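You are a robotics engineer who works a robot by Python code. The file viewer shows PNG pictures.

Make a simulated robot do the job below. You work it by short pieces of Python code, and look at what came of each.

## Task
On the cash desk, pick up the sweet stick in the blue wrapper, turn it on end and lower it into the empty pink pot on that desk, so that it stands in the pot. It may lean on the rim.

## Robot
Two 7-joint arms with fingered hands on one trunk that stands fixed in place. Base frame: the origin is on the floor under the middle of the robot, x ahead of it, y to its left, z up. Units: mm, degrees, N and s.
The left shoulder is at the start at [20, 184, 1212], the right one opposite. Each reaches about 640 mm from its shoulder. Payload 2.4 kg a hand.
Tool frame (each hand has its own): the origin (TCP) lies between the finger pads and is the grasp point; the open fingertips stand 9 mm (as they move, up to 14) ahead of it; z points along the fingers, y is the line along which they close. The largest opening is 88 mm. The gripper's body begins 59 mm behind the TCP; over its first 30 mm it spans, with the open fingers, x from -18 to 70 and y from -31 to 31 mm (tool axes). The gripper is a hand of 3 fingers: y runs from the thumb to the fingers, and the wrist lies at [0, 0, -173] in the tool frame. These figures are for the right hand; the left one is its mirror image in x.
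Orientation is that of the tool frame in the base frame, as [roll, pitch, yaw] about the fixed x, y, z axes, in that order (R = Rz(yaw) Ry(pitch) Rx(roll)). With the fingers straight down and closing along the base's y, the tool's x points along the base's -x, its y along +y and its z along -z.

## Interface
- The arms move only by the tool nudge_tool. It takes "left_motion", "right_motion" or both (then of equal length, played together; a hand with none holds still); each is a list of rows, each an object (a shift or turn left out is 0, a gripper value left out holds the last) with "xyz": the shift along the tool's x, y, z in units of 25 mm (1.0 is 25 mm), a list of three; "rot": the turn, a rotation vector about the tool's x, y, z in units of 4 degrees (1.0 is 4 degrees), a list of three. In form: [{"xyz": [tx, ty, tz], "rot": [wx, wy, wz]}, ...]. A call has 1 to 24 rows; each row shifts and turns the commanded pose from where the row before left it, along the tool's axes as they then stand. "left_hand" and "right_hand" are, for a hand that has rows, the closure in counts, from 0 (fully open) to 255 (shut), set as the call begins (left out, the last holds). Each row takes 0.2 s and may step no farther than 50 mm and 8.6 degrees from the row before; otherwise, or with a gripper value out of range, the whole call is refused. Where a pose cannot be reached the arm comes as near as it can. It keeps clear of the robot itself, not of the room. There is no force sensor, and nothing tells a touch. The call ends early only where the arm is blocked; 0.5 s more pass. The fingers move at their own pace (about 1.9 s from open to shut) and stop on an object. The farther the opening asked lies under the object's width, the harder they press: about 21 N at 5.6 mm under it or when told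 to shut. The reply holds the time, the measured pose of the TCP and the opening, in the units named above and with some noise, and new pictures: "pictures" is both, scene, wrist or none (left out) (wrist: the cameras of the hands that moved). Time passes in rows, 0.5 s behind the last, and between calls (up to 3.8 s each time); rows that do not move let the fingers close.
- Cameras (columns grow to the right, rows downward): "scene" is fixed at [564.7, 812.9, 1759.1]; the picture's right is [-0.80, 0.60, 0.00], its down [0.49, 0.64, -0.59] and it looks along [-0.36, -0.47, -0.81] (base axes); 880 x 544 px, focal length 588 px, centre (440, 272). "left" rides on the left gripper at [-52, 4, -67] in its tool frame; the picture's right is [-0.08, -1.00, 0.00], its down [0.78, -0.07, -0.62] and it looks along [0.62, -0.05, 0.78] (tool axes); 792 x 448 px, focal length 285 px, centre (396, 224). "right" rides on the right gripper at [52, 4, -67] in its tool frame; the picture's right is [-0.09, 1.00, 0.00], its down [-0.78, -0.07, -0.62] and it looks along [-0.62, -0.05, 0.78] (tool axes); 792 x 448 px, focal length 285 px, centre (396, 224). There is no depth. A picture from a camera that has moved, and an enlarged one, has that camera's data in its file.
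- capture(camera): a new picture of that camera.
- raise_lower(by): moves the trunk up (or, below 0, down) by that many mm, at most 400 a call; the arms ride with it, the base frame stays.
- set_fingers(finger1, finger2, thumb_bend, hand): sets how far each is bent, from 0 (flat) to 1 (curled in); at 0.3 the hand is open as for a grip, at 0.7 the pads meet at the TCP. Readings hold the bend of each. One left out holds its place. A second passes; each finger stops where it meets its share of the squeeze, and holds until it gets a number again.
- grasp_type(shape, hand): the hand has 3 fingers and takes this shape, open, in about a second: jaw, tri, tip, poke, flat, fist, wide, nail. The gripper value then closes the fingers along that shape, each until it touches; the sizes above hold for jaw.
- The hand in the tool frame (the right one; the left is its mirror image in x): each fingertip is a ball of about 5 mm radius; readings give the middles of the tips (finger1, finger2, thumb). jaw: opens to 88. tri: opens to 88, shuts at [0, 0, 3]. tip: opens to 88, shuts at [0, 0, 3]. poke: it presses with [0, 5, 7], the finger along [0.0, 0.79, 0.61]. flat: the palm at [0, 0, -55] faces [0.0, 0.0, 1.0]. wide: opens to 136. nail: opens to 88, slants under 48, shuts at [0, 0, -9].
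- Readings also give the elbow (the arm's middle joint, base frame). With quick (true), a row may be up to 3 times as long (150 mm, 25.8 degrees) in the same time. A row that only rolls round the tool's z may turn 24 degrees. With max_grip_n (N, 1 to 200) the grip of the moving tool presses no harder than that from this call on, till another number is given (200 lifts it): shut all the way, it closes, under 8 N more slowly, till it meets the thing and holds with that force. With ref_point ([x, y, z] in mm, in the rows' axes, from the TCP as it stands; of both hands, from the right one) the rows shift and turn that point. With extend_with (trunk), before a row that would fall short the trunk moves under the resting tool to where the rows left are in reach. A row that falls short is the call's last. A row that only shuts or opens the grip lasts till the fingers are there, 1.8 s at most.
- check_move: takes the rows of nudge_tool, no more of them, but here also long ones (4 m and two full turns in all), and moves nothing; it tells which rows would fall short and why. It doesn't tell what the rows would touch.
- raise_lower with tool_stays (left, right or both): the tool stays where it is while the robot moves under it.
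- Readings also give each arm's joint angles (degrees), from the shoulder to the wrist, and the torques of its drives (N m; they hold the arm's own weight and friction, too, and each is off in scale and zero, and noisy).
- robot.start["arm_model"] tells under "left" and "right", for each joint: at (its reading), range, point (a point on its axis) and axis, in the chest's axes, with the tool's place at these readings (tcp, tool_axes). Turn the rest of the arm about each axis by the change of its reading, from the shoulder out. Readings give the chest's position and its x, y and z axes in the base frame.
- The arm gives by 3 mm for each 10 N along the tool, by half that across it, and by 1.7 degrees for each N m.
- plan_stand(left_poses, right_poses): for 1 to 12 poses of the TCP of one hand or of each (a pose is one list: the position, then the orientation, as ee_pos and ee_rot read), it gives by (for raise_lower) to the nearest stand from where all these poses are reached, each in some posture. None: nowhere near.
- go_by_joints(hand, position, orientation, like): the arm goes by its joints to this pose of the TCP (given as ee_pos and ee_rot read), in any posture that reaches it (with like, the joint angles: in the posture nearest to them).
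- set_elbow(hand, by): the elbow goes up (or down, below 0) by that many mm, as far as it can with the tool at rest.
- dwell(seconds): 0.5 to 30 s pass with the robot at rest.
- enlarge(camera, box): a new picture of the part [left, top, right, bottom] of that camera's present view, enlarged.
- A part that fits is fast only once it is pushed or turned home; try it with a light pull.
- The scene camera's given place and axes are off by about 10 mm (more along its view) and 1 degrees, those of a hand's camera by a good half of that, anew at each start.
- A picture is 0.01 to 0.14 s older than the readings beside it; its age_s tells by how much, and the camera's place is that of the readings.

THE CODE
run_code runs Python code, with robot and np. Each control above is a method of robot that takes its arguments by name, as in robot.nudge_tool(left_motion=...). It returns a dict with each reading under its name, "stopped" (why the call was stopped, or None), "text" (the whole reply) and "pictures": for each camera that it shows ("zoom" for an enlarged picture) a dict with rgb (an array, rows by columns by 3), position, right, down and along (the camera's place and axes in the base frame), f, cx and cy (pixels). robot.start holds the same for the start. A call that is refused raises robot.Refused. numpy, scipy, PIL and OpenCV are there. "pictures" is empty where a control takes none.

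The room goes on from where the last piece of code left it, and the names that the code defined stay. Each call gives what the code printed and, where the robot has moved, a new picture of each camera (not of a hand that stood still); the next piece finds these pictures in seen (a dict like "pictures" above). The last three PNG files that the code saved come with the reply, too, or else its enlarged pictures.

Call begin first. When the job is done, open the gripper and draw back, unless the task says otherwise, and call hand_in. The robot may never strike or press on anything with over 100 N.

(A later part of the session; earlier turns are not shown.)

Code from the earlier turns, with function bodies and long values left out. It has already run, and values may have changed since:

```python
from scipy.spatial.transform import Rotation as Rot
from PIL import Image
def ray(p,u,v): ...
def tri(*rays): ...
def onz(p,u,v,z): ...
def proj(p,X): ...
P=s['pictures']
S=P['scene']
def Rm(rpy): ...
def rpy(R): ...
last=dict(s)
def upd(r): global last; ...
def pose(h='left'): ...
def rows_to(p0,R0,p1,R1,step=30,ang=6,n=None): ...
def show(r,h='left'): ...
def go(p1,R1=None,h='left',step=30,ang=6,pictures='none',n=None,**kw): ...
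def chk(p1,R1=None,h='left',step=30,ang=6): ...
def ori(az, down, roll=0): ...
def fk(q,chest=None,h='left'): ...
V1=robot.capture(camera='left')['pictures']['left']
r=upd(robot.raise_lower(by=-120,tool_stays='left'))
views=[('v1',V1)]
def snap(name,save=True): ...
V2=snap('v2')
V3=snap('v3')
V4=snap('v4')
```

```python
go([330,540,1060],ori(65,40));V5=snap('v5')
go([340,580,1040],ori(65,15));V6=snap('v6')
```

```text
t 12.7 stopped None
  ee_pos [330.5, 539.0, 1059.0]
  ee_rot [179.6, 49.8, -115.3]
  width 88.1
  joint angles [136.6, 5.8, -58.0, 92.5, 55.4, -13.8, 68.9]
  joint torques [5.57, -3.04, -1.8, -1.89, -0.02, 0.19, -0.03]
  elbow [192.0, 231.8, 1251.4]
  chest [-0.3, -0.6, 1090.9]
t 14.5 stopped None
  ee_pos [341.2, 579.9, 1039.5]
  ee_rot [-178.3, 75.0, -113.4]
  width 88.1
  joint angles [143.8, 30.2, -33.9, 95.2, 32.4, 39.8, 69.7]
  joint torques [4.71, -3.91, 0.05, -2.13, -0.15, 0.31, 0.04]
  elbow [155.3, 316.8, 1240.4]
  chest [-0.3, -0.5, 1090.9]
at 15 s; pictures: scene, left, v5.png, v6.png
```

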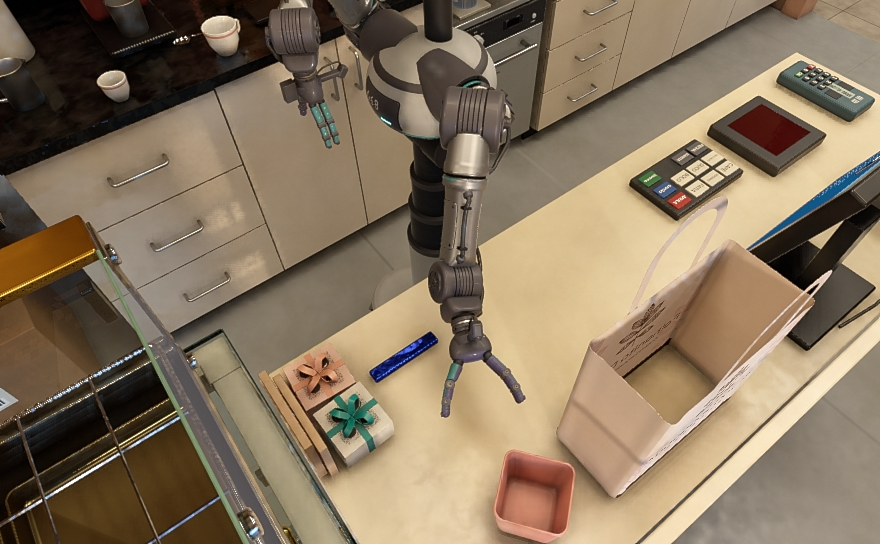

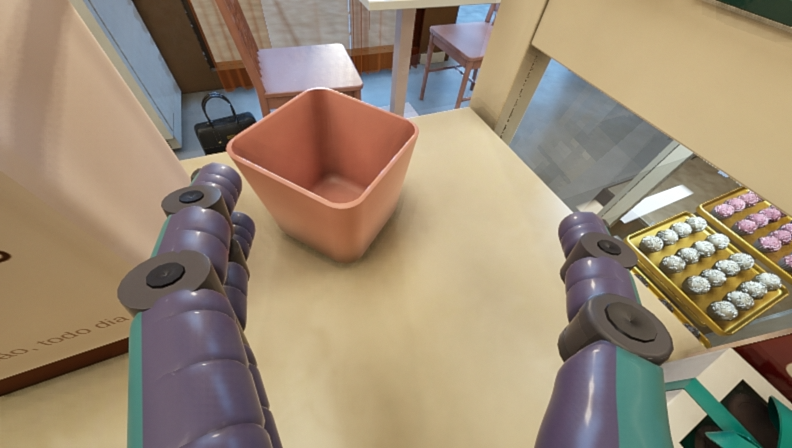

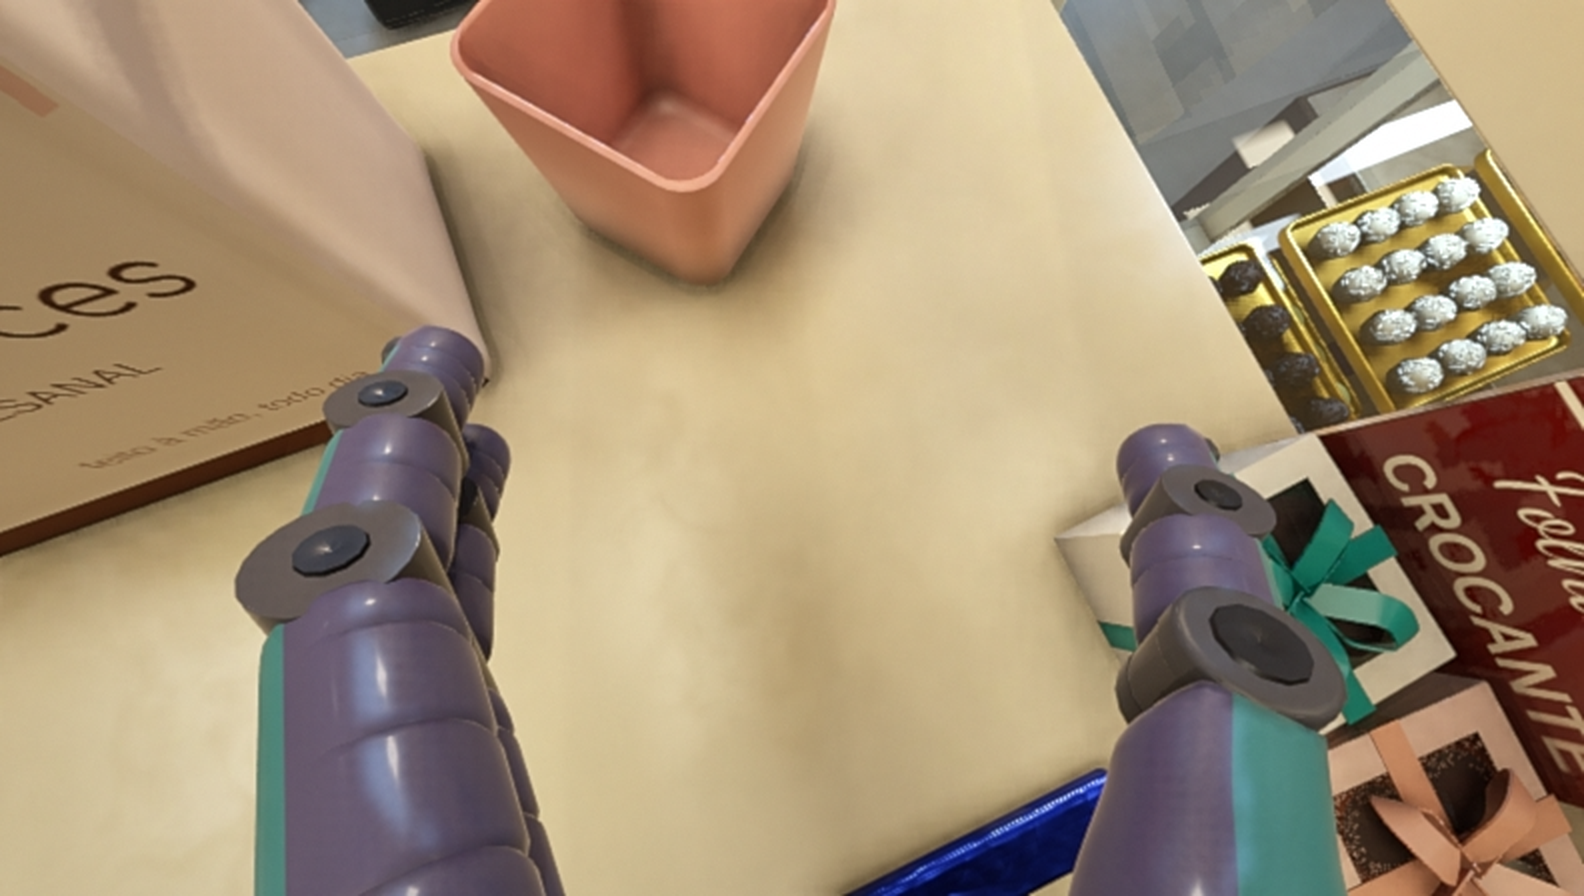

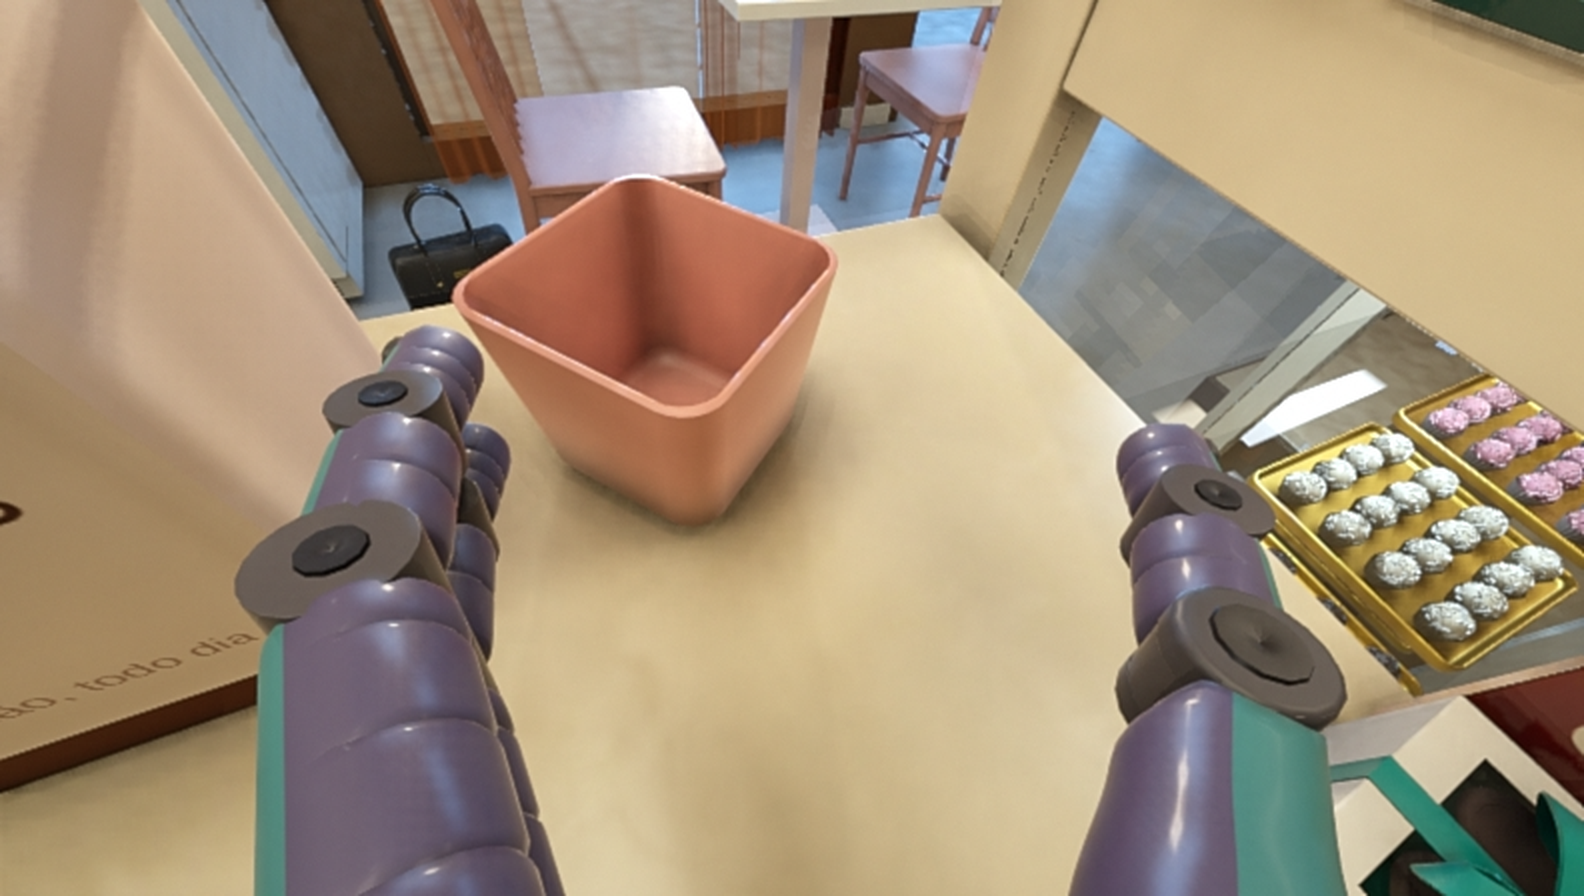

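```python
go([320,640,1090],ori(62,20));V7=snap('v7')
go([390,590,1050],ori(90,25));V8=snap('v8')
```

```text
t 16.0 stopped None
  ee_pos [320.2, 639.4, 1088.8]
  ee_rot [179.1, 70.0, -118.9]
  width 88.1
  joint angles [151.4, 34.4, -45.0, 79.6, 30.2, 15.0, 62.3]
  joint torques [4.67, -4.97, -0.13, -2.52, -0.13, 0.34, -0.01]
  elbow [123.4, 333.9, 1245.5]
  chest [-0.3, -0.6, 1090.9]
t 18.6 stopped None
  ee_pos [388.7, 590.5, 1049.4]
  ee_rot [-179.7, 64.7, -90.0]
  width 88.1
  joint angles [89.7, 13.2, -102.2, 44.5, 56.5, -46.3, 137.8]
  joint torques [8.15, 0.43, -2.04, 0.61, -0.15, 0.22, -0.03]
  elbow [248.8, 263.5, 1095.1]
  chest [-0.3, -0.6, 1091.3]
at 19 s; pictures: scene, left, v7.png, v8.png
```

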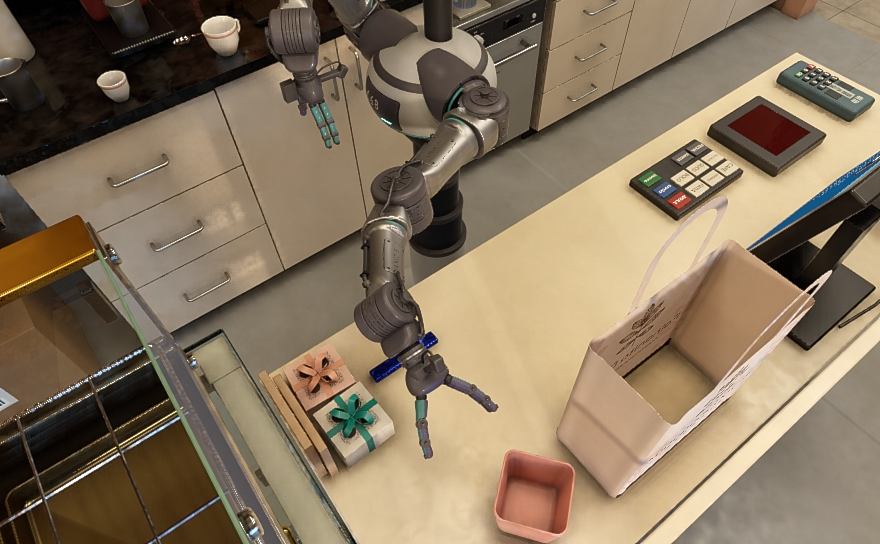

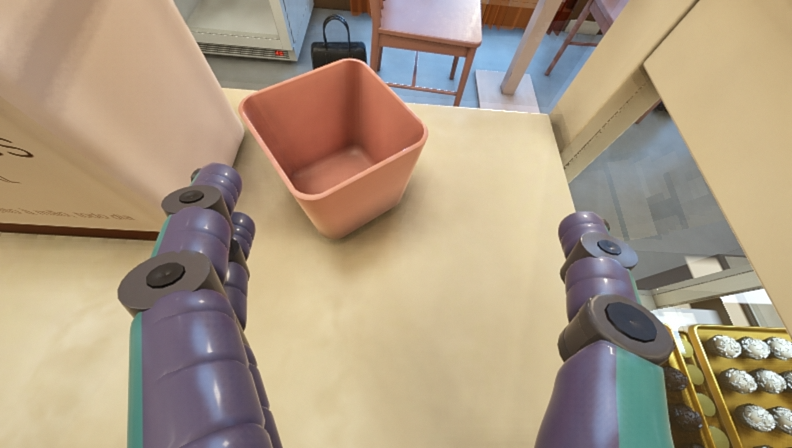

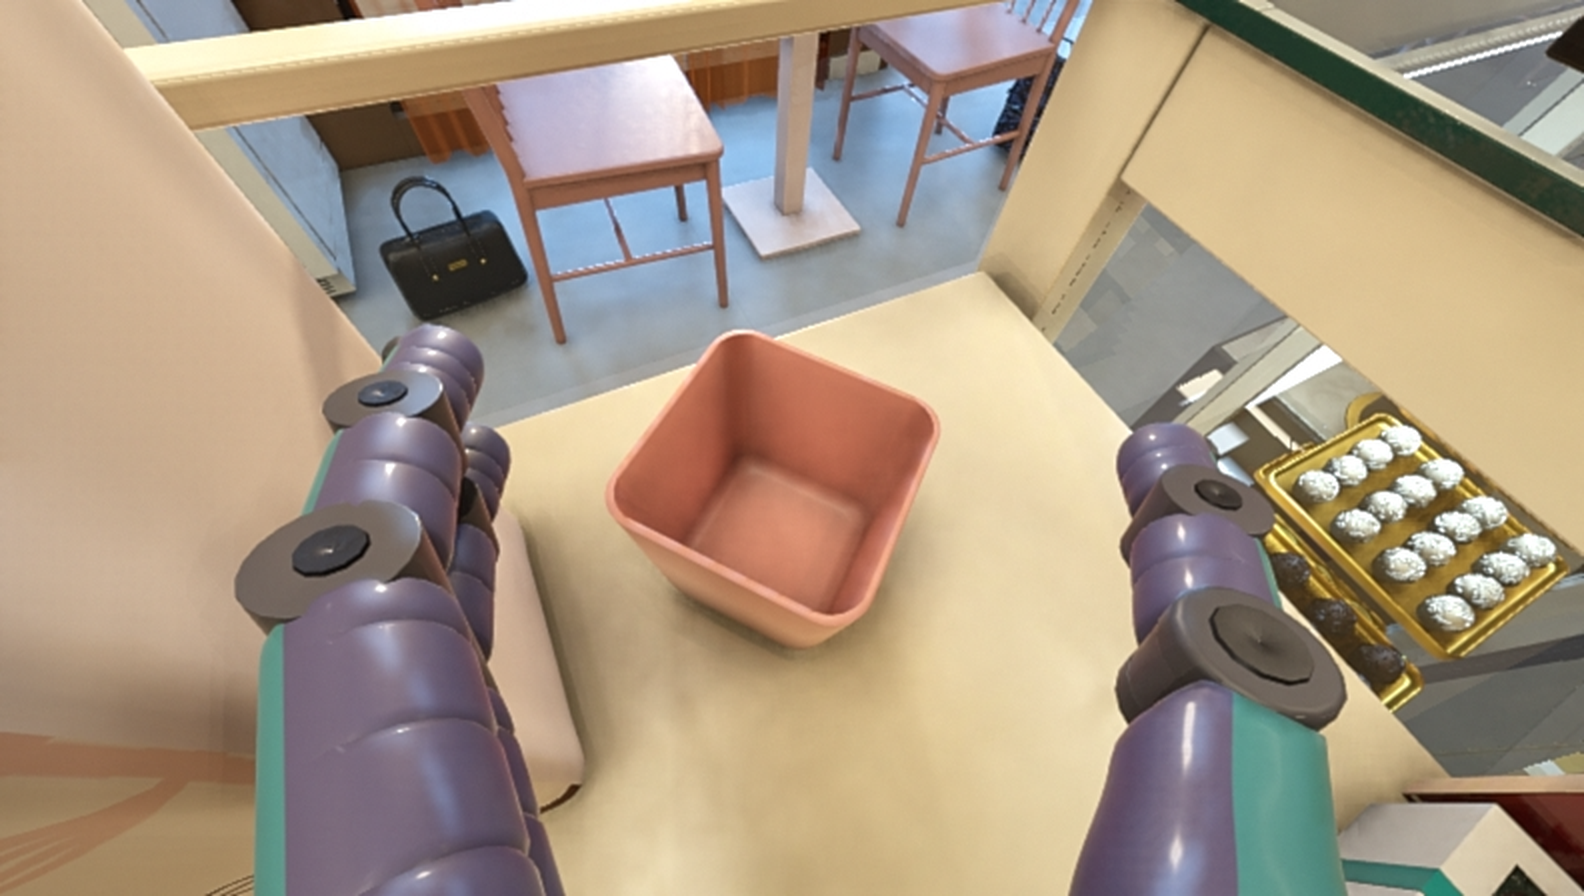

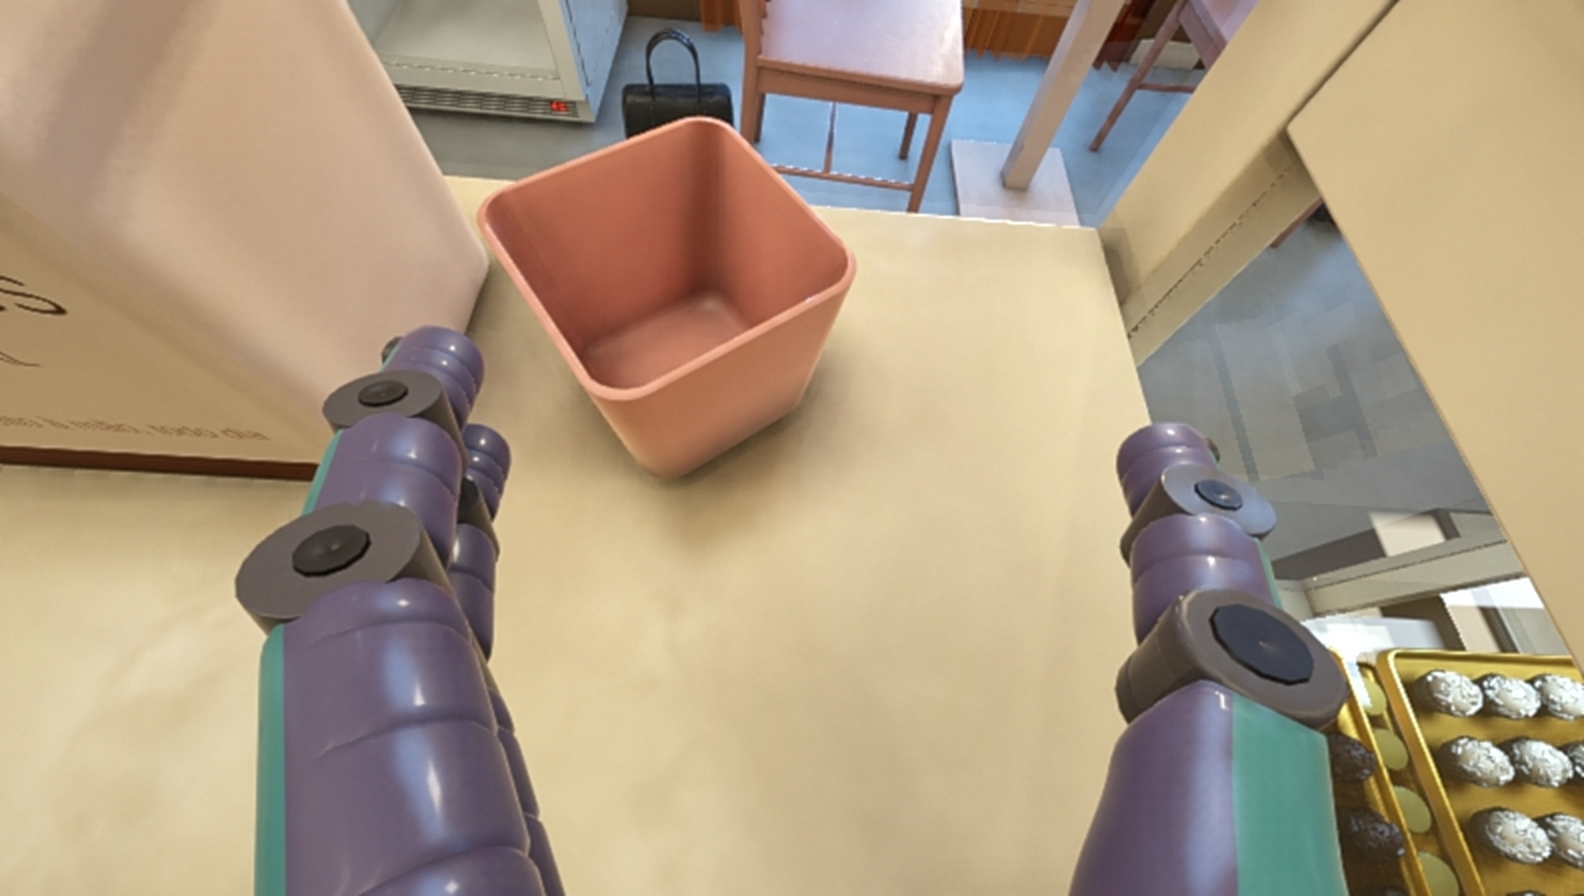

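```python
def r2(p,u,v): return ray(p,u/2,v/2)
print('left',tri(r2(V5,455,48),r2(V6,457,295),r2(V7,610,495),r2(V8,481,215)))
print('far',tri(r2(V6,635,177),r2(V7,742,333),r2(V8,703,120)))
print('right',tri(r2(V6,833,260),r2(V7,936,420),r2(V8,852,267)))
print('near',tri(r2(V5,680,187),r2(V6,680,412),r2(V7,835,621),r2(V8,618,396)))
print('near bottom',tri(r2(V5,703,284),r2(V6,692,524),r2(V7,803,647),r2(V8,668,478)))
print('deskcorner',tri(r2(V6,941,213),r2(V7,981,270),r2(V8,1099,228)))
print('stick end',tri(r2(V2,822,229),r2(V3,776,461),r2(V4,798,445)))
print('bag brown corner',tri(r2(V1,247,360),r2(V3,22,547),r2(V4,206,508)))
print('white box corner',tri(r2(V5,1318,434),r2(V6,1462,697)))
chk([330,420,1020],ori(90,90))
```

```text
left (array([290.5, 697.6, 989.7]), [2.9, 1.4, 0.7, 2.7])
far (array([356.1, 743.6, 993. ]), [1.9, 1.4, 0.8])
right (array([407.9, 681.4, 989.7]), [1.8, 1.5, 2.6])
near (array([339.7, 634.5, 985.8]), [2.8, 2.2, 2.8, 3.6])
near bottom (array([342.6, 644.9, 903.6]), [2.7, 2.6, 2.9, 3.8])
deskcorner (array([568.2, 813.9, 901.6]), [0.3, 1.6, 1.5])
stick end (array([272.3, 389.9, 890.9]), [1.6, 1.2, 0.8])
bag brown corner (array([242.7, 634.5, 924.5]), [0.7, 0.5, 0.3])
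white box corner (array([528.4, 489.1, 946.4]), [2.0, 2.0])
every row is in reach
left fingertips at the last pose, as now bent (base frame): [[282.0, 427.0, 1017.0], [282.0, 411.0, 1017.0], [381.0, 420.0, 1017.0]]
at 19 s; pictures: scene
```

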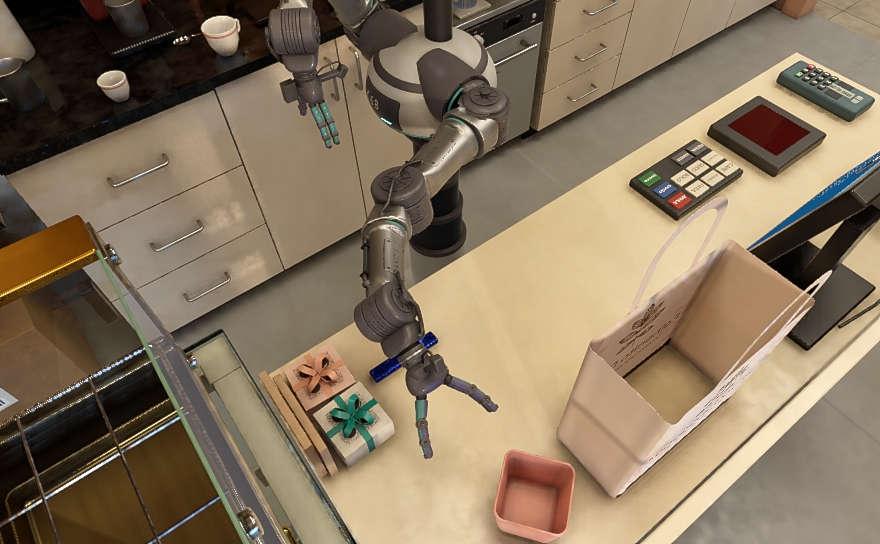

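```python
go([330,420,1020],ori(90,90));V9=snap('v9')
chk([290,392,1000],ori(180,95))
```

```text
t 21.7 stopped None
  ee_pos [330.0, 418.7, 1022.6]
  ee_rot [179.8, 0.0, -89.7]
  width 88.1
  joint angles [117.5, 1.9, -77.5, 72.1, 59.7, -86.8, 110.2]
  joint torques [6.91, -1.17, -2.33, -1.43, -0.05, -0.05, 0.04]
  elbow [234.6, 217.7, 1196.0]
  chest [0.2, -0.1, 1088.4]
left hand would fall short: row 15 (row 15: joint 7 at its end (1 is at the shoulder); short by 3.0 mm and 6.0 degrees; another posture of the arm reaches the last pose; with extend_with the robot looks for a place from which the rows are in reach)
left fingertips at the last pose, as now bent (base frame): [[283.0, 344.0, 993.0], [299.0, 344.0, 994.0], [291.0, 443.0, 994.0]]
at 22 s; pictures: scene, left, v9.png
```

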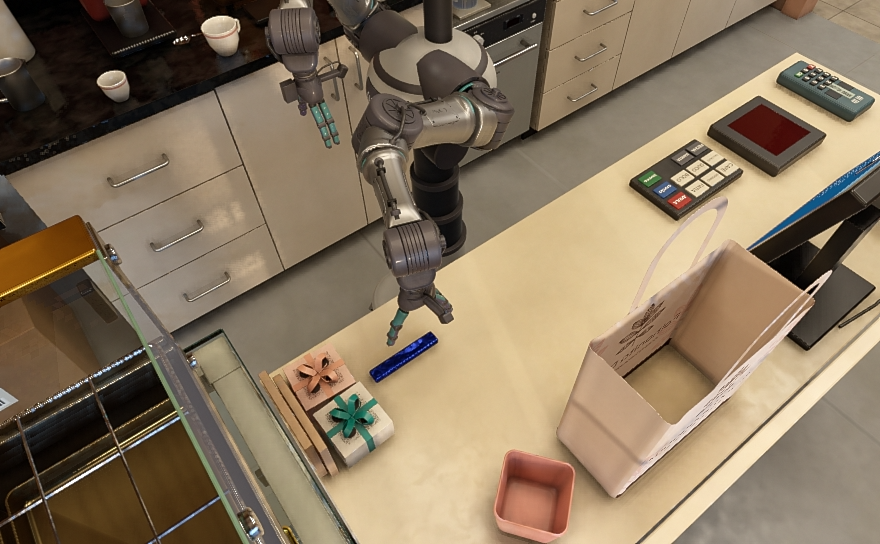

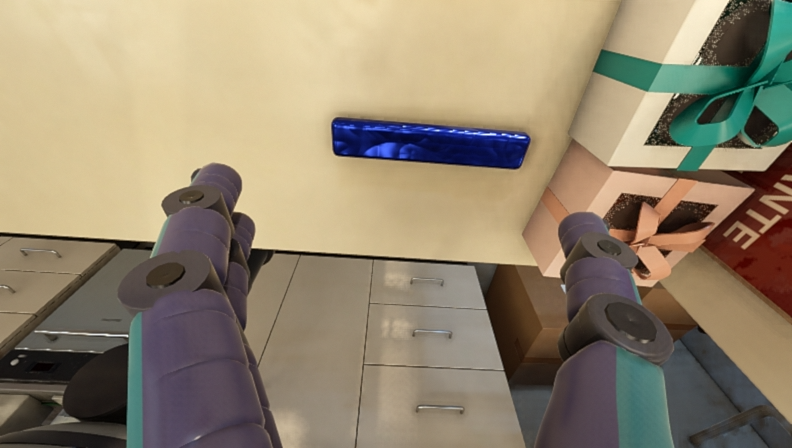

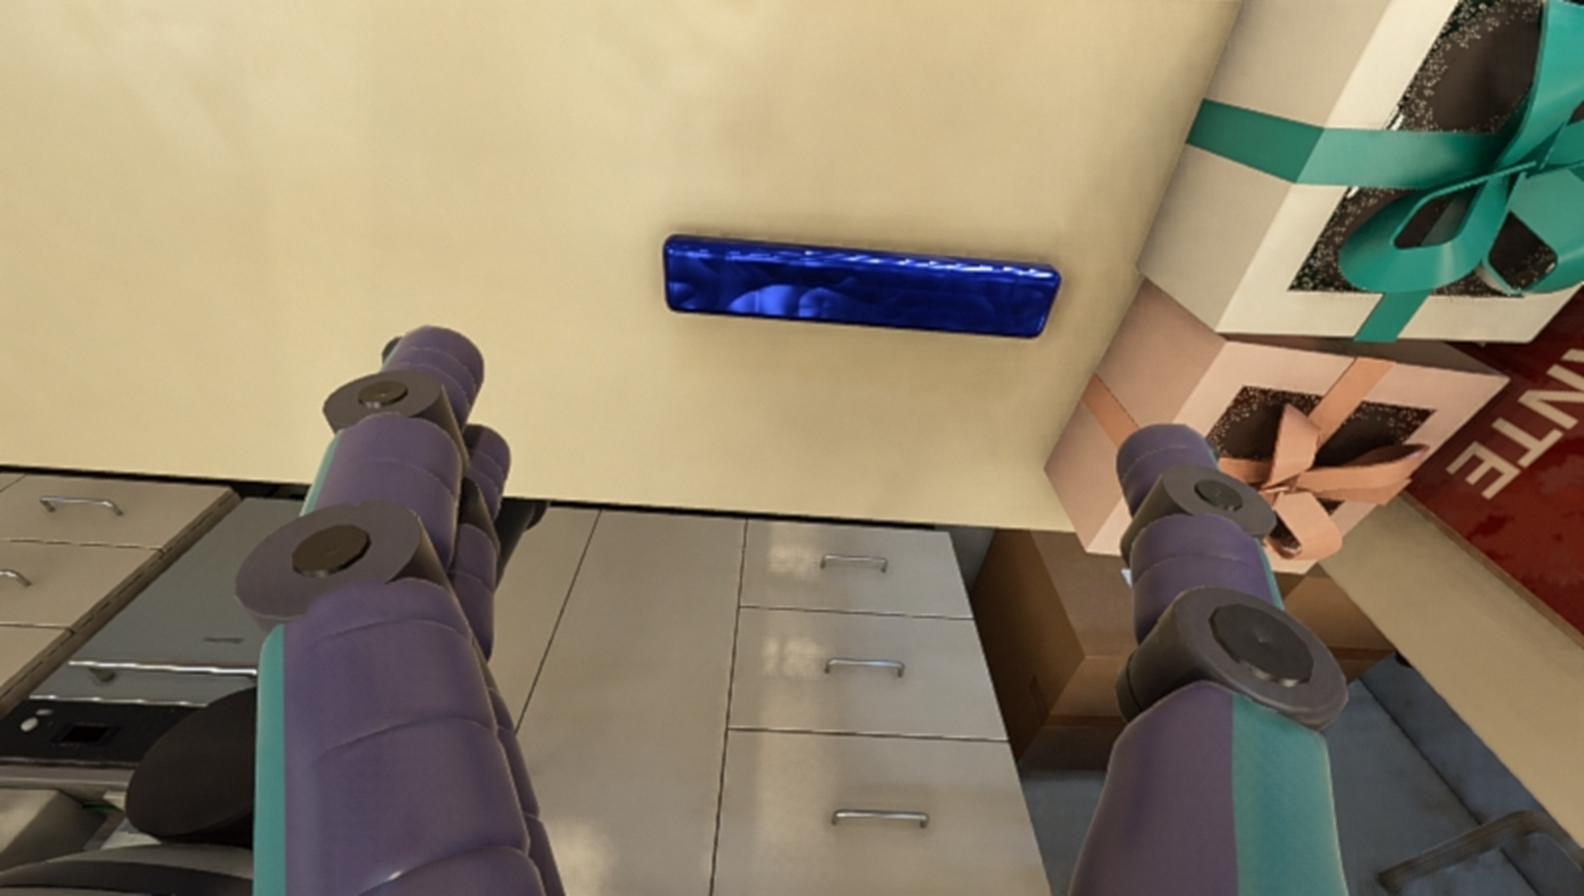

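```python
for i in range(5):
    r=robot.dwell(seconds=0.5);print(r['left_ee_pos'],r['left_ee_rot'],fk(r['left_joint angles'],r['chest position'])[0].round(1),r['chest position'])
upd(r)
for n,p in views:
    if 'pose' in p:
        t,R=p['pose'];print(n,t,(R.T@(p['position']-t)).round(1),(R.T@p['along']).round(3),(R.T@p['right']).round(3))
print(robot.capture(camera='left').keys())
import cv2
def bluemask(im):
    a=im.astype(float);m=((a[...,2]>a[...,0]*1.6+5)&(a[...,2]>a[...,1]*1.5+5))|((a.sum(2)<110)&(a[...,2]>=a[...,0]))
    return m
print('-x end',tri(r2(V2,822,229),r2(V3,776,461),r2(V4,798,445),r2(V9,665,280)))
print('+x end',tri(r2(V4,836,80),r2(V9,1052,305)))
```

```text
[330.1, 419.1, 1022.6] [179.8, 0.1, -89.7] [ 330.2  419.  1021.9] [0.3, -0.2, 1088.4]
[330.2, 419.1, 1022.6] [179.8, 0.1, -89.7] [ 330.2  419.  1021.9] [0.3, -0.2, 1088.4]
[330.2, 419.1, 1022.6] [179.8, 0.1, -89.7] [ 330.2  419.  1021.9] [0.3, -0.2, 1088.4]
[330.2, 419.1, 1022.6] [179.8, 0.1, -89.7] [ 330.2  419.  1021.9] [0.3, -0.2, 1088.4]
[330.2, 419.1, 1022.6] [179.8, 0.1, -89.7] [ 330.2  419.  1021.9] [0.3, -0.2, 1088.4]
v2 [267.5 397.3 979.5] [-52.8   3.3 -67.5] [ 0.619 -0.054  0.784] [-0.086 -0.996 -0.001]
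v3 [352.1 392.5 983.8] [-51.6   4.1 -66.4] [ 0.616 -0.054  0.786] [-0.087 -0.996 -0.001]
v4 [ 379.2  402.4 1029.7] [-51.2   5.2 -65.7] [ 0.62  -0.054  0.783] [-0.088 -0.996  0.   ]
v5 [ 330.5  539.  1059. ] [-52.3   4.4 -65.9] [ 0.621 -0.053  0.782] [-0.083 -0.997 -0.002]
v6 [ 341.2  579.9 1039.5] [-51.8   4.6 -66.3] [ 0.62  -0.054  0.783] [-0.086 -0.996 -0.001]
v7 [ 320.2  639.4 1088.8] [-51.    4.8 -66.4] [ 0.617 -0.053  0.785] [-0.086 -0.996  0.001]
v8 [ 388.7  590.5 1049.4] [-52.3   4.5 -67.5] [ 0.62  -0.052  0.783] [-0.084 -0.996  0.001]
v9 [ 330.   418.7 1022.6] [-53.9   3.8 -65.7] [ 0.618 -0.055  0.784] [-0.085 -0.996 -0.003]
dict_keys(['stopped', 'text', 'taken', 'pictures'])
-x end (array([283.4, 391.7, 904.6]), [7.2, 0.3, 0.1, 7.5])
+x end (array([416.5, 397.9, 912.2]), [3.7, 3.7])
at 25 s; pictures: scene
```

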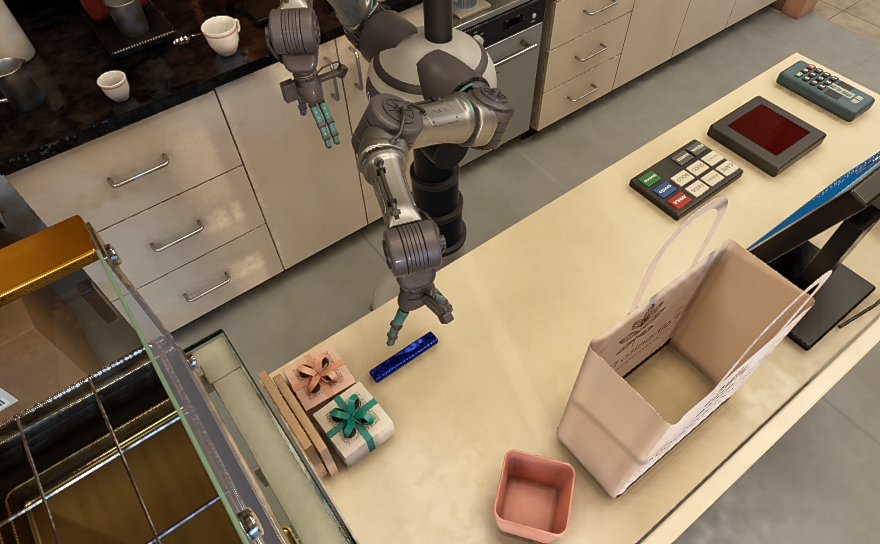

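```python
from scipy.optimize import least_squares
Rc0=np.column_stack([[-0.0855,-0.9963,0],[0.7803,-0.067,-0.6218],[0.6195,-0.0532,0.7832]]);tc0=np.array([-52,4.3,-66.6])
u_,_,vt=np.linalg.svd(Rc0);Rc0=u_@vt
for tip in last['left_fingertips']:
    d=Rc0.T@(np.array(tip)-tc0);print(tip,2*(396+285.3*d[0]/d[2]),2*(224+285.3*d[1]/d[2]),2*285.3*5/d[2])
allv=[('v0',P['left'])]+views
mask=np.full((896,1584),255,np.uint8)
cv2.fillPoly(mask,[np.array([(370,310),(500,310),(530,450),(560,896),(230,896),(220,560)]),np.array([(1100,410),(1230,410),(1360,660),(1360,896),(1050,896)])],0)
sift=cv2.SIFT_create(4000,contrastThreshold=0.02)
F={}
for n,p in allv:
    g=cv2.cvtColor(cv2.resize(p['rgb'],(1584,896),interpolation=cv2.INTER_CUBIC),cv2.COLOR_RGB2GRAY)
    k,d=sift.detectAndCompute(g,mask);F[n]=(np.array([x.pt for x in k])/2+0.25,d)
bf=cv2.BFMatcher();M=[]
for i in range(len(allv)):
  for j in range(i+1,len(allv)):
    a,b=allv[i],allv[j];cnt=0
    for m,n in bf.knnMatch(F[a[0]][1],F[b[0]][1],k=2):
        if m.distance<0.7*n.distance:
            pa,pb=F[a[0]][0][m.queryIdx],F[b[0]][0][m.trainIdx]
            (o1,d1),(o2,d2)=ray(a[1],*pa),ray(b[1],*pb)
            nn=np.cross(o2-o1,d1);nn/=np.linalg.norm(nn)
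            if abs(nn@d2)<0.04 and not (i<2 and j>=2 and a[1]['rgb'][int(pa[1]),int(pa[0]),2]>1.5*a[1]['rgb'][int(pa[1]),int(pa[0]),0]): M.append((i,j,pa,pb));cnt+=1
    if cnt>3: print(a[0],b[0],cnt)
```

```text
[-7.5, 49.0, 2.5] 444.19354871650006 367.162691806587 35.97321641922882
[7.7, 49.2, 2.8] 472.27293822786913 450.7268902502866 32.07424012582564
[-0.5, -50.5, 3.4] 1111.502154576288 450.1109812335692 31.826548100660975
v0 v1 24
v0 v2 15
v0 v3 10
v0 v4 13
v1 v2 22
v1 v3 18
v1 v4 69
v2 v3 28
v2 v4 11
v3 v4 82
v5 v6 31
v5 v7 26
v5 v8 33
v6 v7 83
v6 v8 39
v7 v8 40
at 25 s; pictures: none, as the robot has not moved
```

```python
idx={n:i for i,(n,p) in enumerate(allv)}
man={
 'potL':dict(v5=(455,48),v6=(457,295),v7=(610,495),v8=(481,215)),
 'potF':dict(v6=(635,177),v7=(742,333),v8=(703,120)),
 'potR':dict(v6=(833,260),v7=(936,420),v8=(852,267)),
 'potN':dict(v5=(680,187),v6=(680,412),v7=(835,621),v8=(618,396)),
 'deskc':dict(v6=(941,213),v7=(981,270),v8=(1099,228)),
 's-':dict(v2=(822,228),v3=(776,460),v4=(798,444),v9=(667,283)),
 's+':dict(v4=(836,84),v9=(1051,306)),
 'bagb':dict(v1=(247,360),v3=(22,547),v4=(206,508)),
 'wbox':dict(v5=(1318,434),v6=(1462,697)),
 'wbox2':dict(v5=(1455,657),v9=(1535,343)),
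 'pbox':dict(v5=(1486,680),v9=(1508,379)),
}
def toolpose(p):
    Rw=np.column_stack([p['right'],p['down'],p['along']]);u_,_,vt=np.linalg.svd(Rw);Rw=u_@vt
    R=Rw@Rc0.T;t=np.array(p['position'])-R@tc0
    if 'pose' in p: t=(t+p['pose'][0])/2;R=Rot.from_matrix([R,p['pose'][1]]).mean().as_matrix()
    return t,R
TP=[toolpose(p) for n,p in allv]
tipobs=[((-7.9,49,3),(438,368)),((7.9,49,3),(478,455)),((0,-50.2,3.2),(1165,465))]
def BA(usek,usetips=True):
    nv=len(allv);names=list(man)
    X0=np.array([tri(*[r2(allv[idx[v]][1],*uv) for v,uv in man[k].items()])[0] for k in names])
    I=np.array([m[0] for m in M]);J=np.array([m[1] for m in M]);PA=np.array([m[2] for m in M]);PB=np.array([m[3] for m in M])
    def unpack(x):
        Rc=Rc0@Rot.from_rotvec(np.radians(x[3:6])).as_matrix();tc=tc0+x[:3]
        f=285.3*(1+x[6]*usek);k=x[7]*usek;d=x[8:8+6*nv].reshape(nv,6)
        Rs=np.array([TP[i][1]@Rot.from_rotvec(np.radians(d[i,3:])).as_matrix() for i in range(nv)]);ts=np.array([TP[i][0]+d[i,:3] for i in range(nv)])
        return Rc,tc,f,k,Rs@Rc,ts+Rs@tc,d,x[8+6*nv:].reshape(-1,3)
    def und(uv,f,k):
        q=(np.atleast_2d(uv)-[396,224])/f;q=q*(1+k*(q**2).sum(1,keepdims=True));return np.c_[q,np.ones(len(q))]
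    def res(x):
        Rc,tc,f,k,Rw,C,d,X=unpack(x)
        d1=np.einsum('nij,nj->ni',Rw[I],und(PA,f,k));d2=np.einsum('nij,nj->ni',Rw[J],und(PB,f,k))
        b=C[J]-C[I];n1=np.cross(b,d1);n2=np.cross(b,d2)
        e=(n1*d2).sum(1)/np.sqrt((n1**2).sum(1)+(n2**2).sum(1))*285/0.5
        out=[np.sign(e)*np.sqrt(np.log1p(e**2))]
        for q,kx in zip(X,names):
            for v,uv in man[kx].items():
                c=Rw[idx[v]].T@(q-C[idx[v]]);out.append((c[:2]/c[2]-und(np.array(uv)/2,f,k)[0,:2])*285/(2.0 if kx.startswith('pot') else 1.0))
        if usetips:
          for q,uv in tipobs:
            c=Rc.T@(np.array(q)-tc);out.append((c[:2]/c[2]-und(np.array(uv)/2,f,k)[0,:2])*285/4)
        out+= [x[:3]/5,x[3:6]/0.6,x[6:8]/0.1,(d[:,:3]/0.7).ravel(),(d[:,3:]/0.12).ravel()]
        return np.concatenate(out)
    o=least_squares(res,np.r_[np.zeros(8+6*nv),X0.ravel()],x_scale='jac')
    print('cost',o.cost,'mount',o.x[:8].round(3))
    U=unpack(o.x)
    for k,q in zip(names,U[-1]): print(' ',k,q.round(1),end=';')
    print()
    return U
U0=BA(0);U0n=BA(0,False);U1=BA(1)
```

```text
cost 415.293667604969 mount [ 0.88   2.583  4.659  0.398 -0.725  0.44   0.     0.   ]
  potL [288.2 702.1 990.6];  potF [352.7 747.  994.5];  potR [403.9 686.6 989.5];  potN [336.9 640.2 984.6];  deskc [560.1 817.2 902.9];  s- [281.3 394.9 898.9];  s+ [413.5 396.5 901.6];  bagb [247.6 637.1 922.5];  wbox [522.2 495.6 943.5];  wbox2 [516.4 416.5 950.9];  pbox [529.8 401.9 943.5];
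cost 392.0269088155826 mount [-3.582  3.53   4.418  0.475 -1.023  0.83  -0.     0.   ]
  potL [287.8 703.1 996.9];  potF [ 351.6  747.5 1000.4];  potR [402.2 687.6 994.7];  potN [335.7 641.8 990.4];  deskc [557.1 817.3 908.1];  s- [281.3 396.5 892.3];  s+ [417.7 396.7 894.1];  bagb [254.  640.1 921.7];  wbox [517.1 498.4 948.8];  wbox2 [512.6 420.  954.4];  pbox [525.6 405.7 947.2];
cost 408.40289751771246 mount [ 0.41   3.328  3.406  0.681 -0.301  0.135  0.015 -0.006]
  potL [289.  703.  988.5];  potF [353.5 747.3 993.5];  potR [404.5 686.9 989.3];  potN [337.7 640.8 983.8];  deskc [559.7 816.9 903.9];  s- [281.2 394.3 897.6];  s+ [413.3 397.  900.7];  bagb [243.7 636.  918.4];  wbox [522.9 497.7 943.8];  wbox2 [527.2 414.  941.7];  pbox [542.2 398.4 933.1];
at 25 s; pictures: none, as the robot has not moved
```

```python
go([320,395,1020],ori(0,90));V10=snap('v10',False)
go([310,395,1020],ori(-90,90));V11=snap('v11')
chk([290,395,1010],ori(-179.5,90))
```

```text
t 28.3 stopped None
  ee_pos [320.7, 395.8, 1015.5]
  ee_rot [179.8, 0.0, 180.0]
  width 88.1
  joint angles [127.0, -1.8, -65.1, 83.0, 49.0, -75.6, 22.5]
  joint torques [6.68, -0.91, -2.05, -1.76, 0.04, -0.03, 0.04]
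  elbow [218.9, 200.2, 1225.8]
  chest [0.5, 0.0, 1092.1]
t 32.5 stopped None
  ee_pos [311.1, 394.8, 1020.2]
  ee_rot [179.7, 0.2, 89.8]
  width 88.1
  joint angles [140.7, 5.4, -49.2, 86.1, 28.7, -65.4, -56.7]
  joint torques [5.9, -1.84, -1.06, -2.02, -0.04, 0.04, -0.04]
  elbow [182.6, 225.8, 1263.8]
  chest [0.4, 0.0, 1090.9]
every row is in reach
left fingertips at the last pose, as now bent (base frame): [[282.0, 345.0, 1008.0], [298.0, 346.0, 1008.0], [288.0, 445.0, 1008.0]]
at 33 s; pictures: scene, left, v11.png
```

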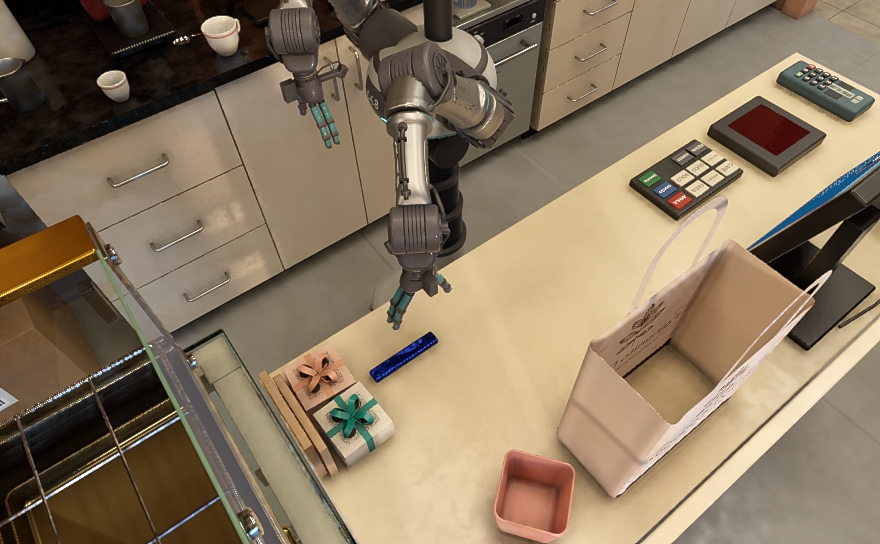

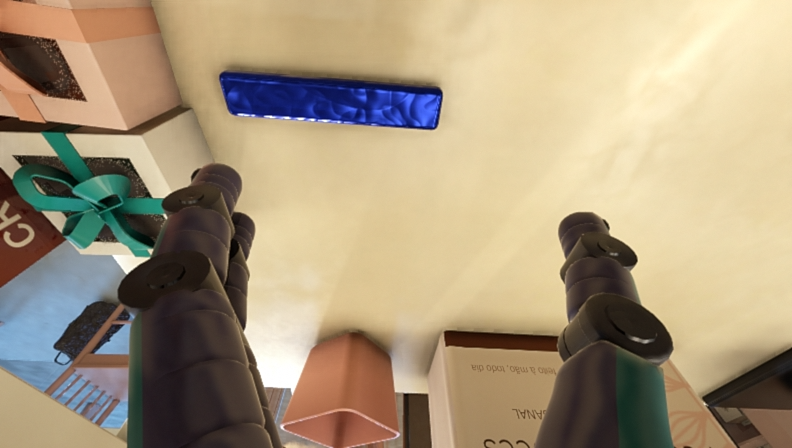

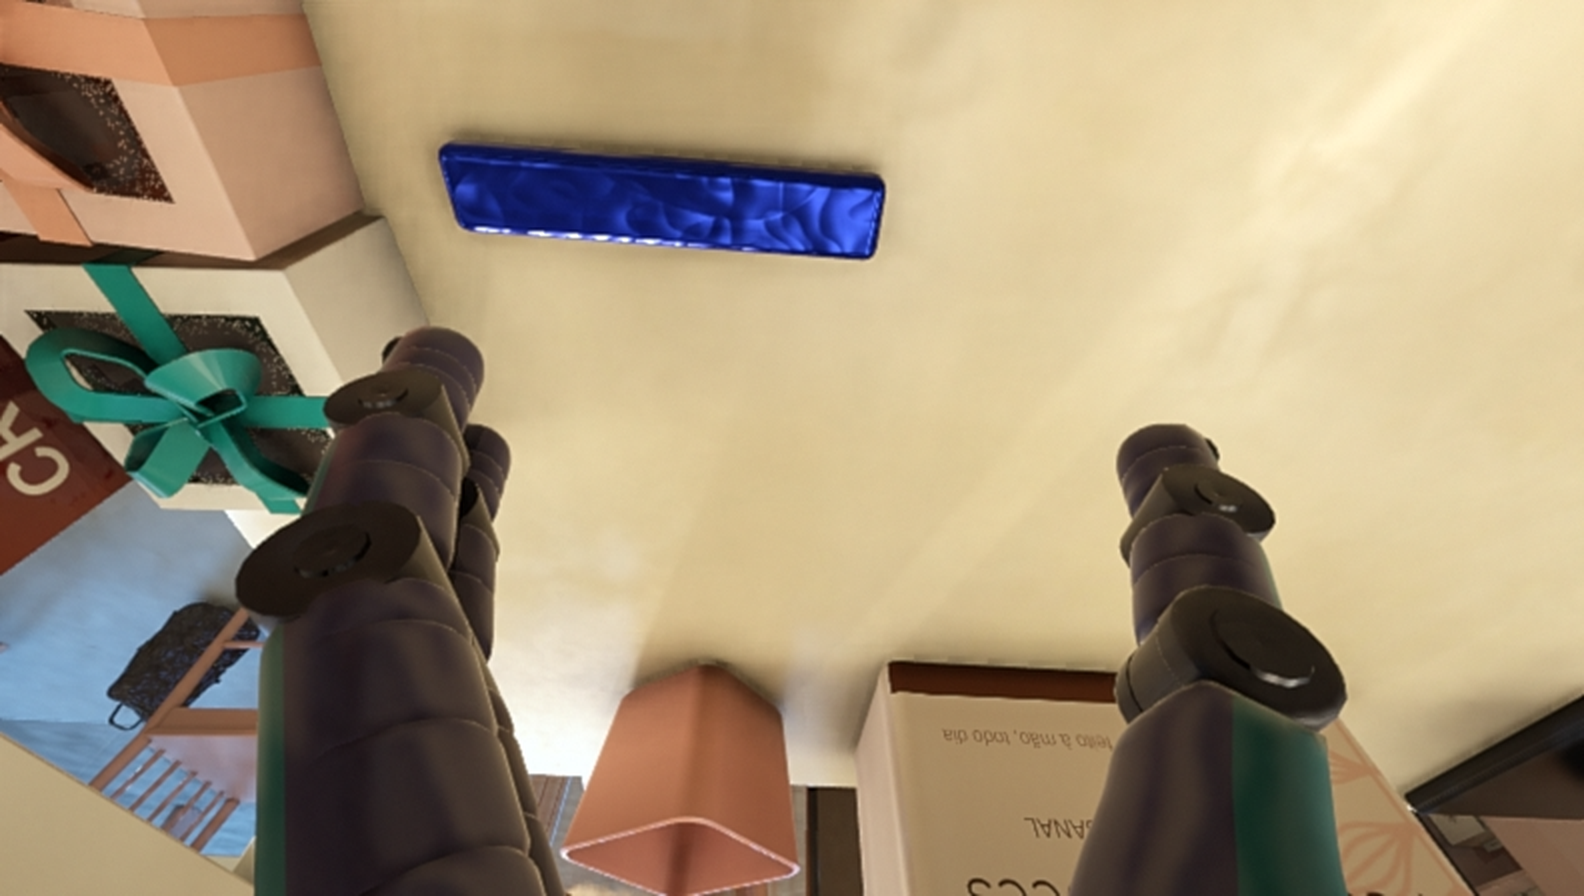

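```python
go([290,395,1010],ori(-179.5,90));V12=snap('v12')
go([250,395,970],ori(-179.5,90));V13=snap('v13')
```

```text
t 36.5 stopped None
  ee_pos [287.6, 394.8, 1011.6]
  ee_rot [180.0, 0.1, 0.7]
  width 88.1
  joint angles [155.3, 18.0, -34.1, 93.4, 0.0, -56.4, -127.4]
  joint torques [4.19, -3.67, 0.11, -2.06, 0.02, 0.03, 0.02]
  elbow [134.1, 272.1, 1286.0]
  chest [0.3, 0.0, 1090.4]
t 37.8 stopped None
  ee_pos [251.1, 394.2, 969.9]
  ee_rot [-180.0, 0.1, 0.8]
  width 88.1
  joint angles [157.9, 20.5, -37.6, 107.1, -2.4, -43.3, -129.5]
  joint torques [3.62, -3.32, 0.25, -2.09, -0.02, -0.04, 0.05]
  elbow [117.9, 281.9, 1286.0]
  chest [0.3, 0.0, 1090.4]
at 38 s; pictures: scene, left, v12.png, v13.png
```

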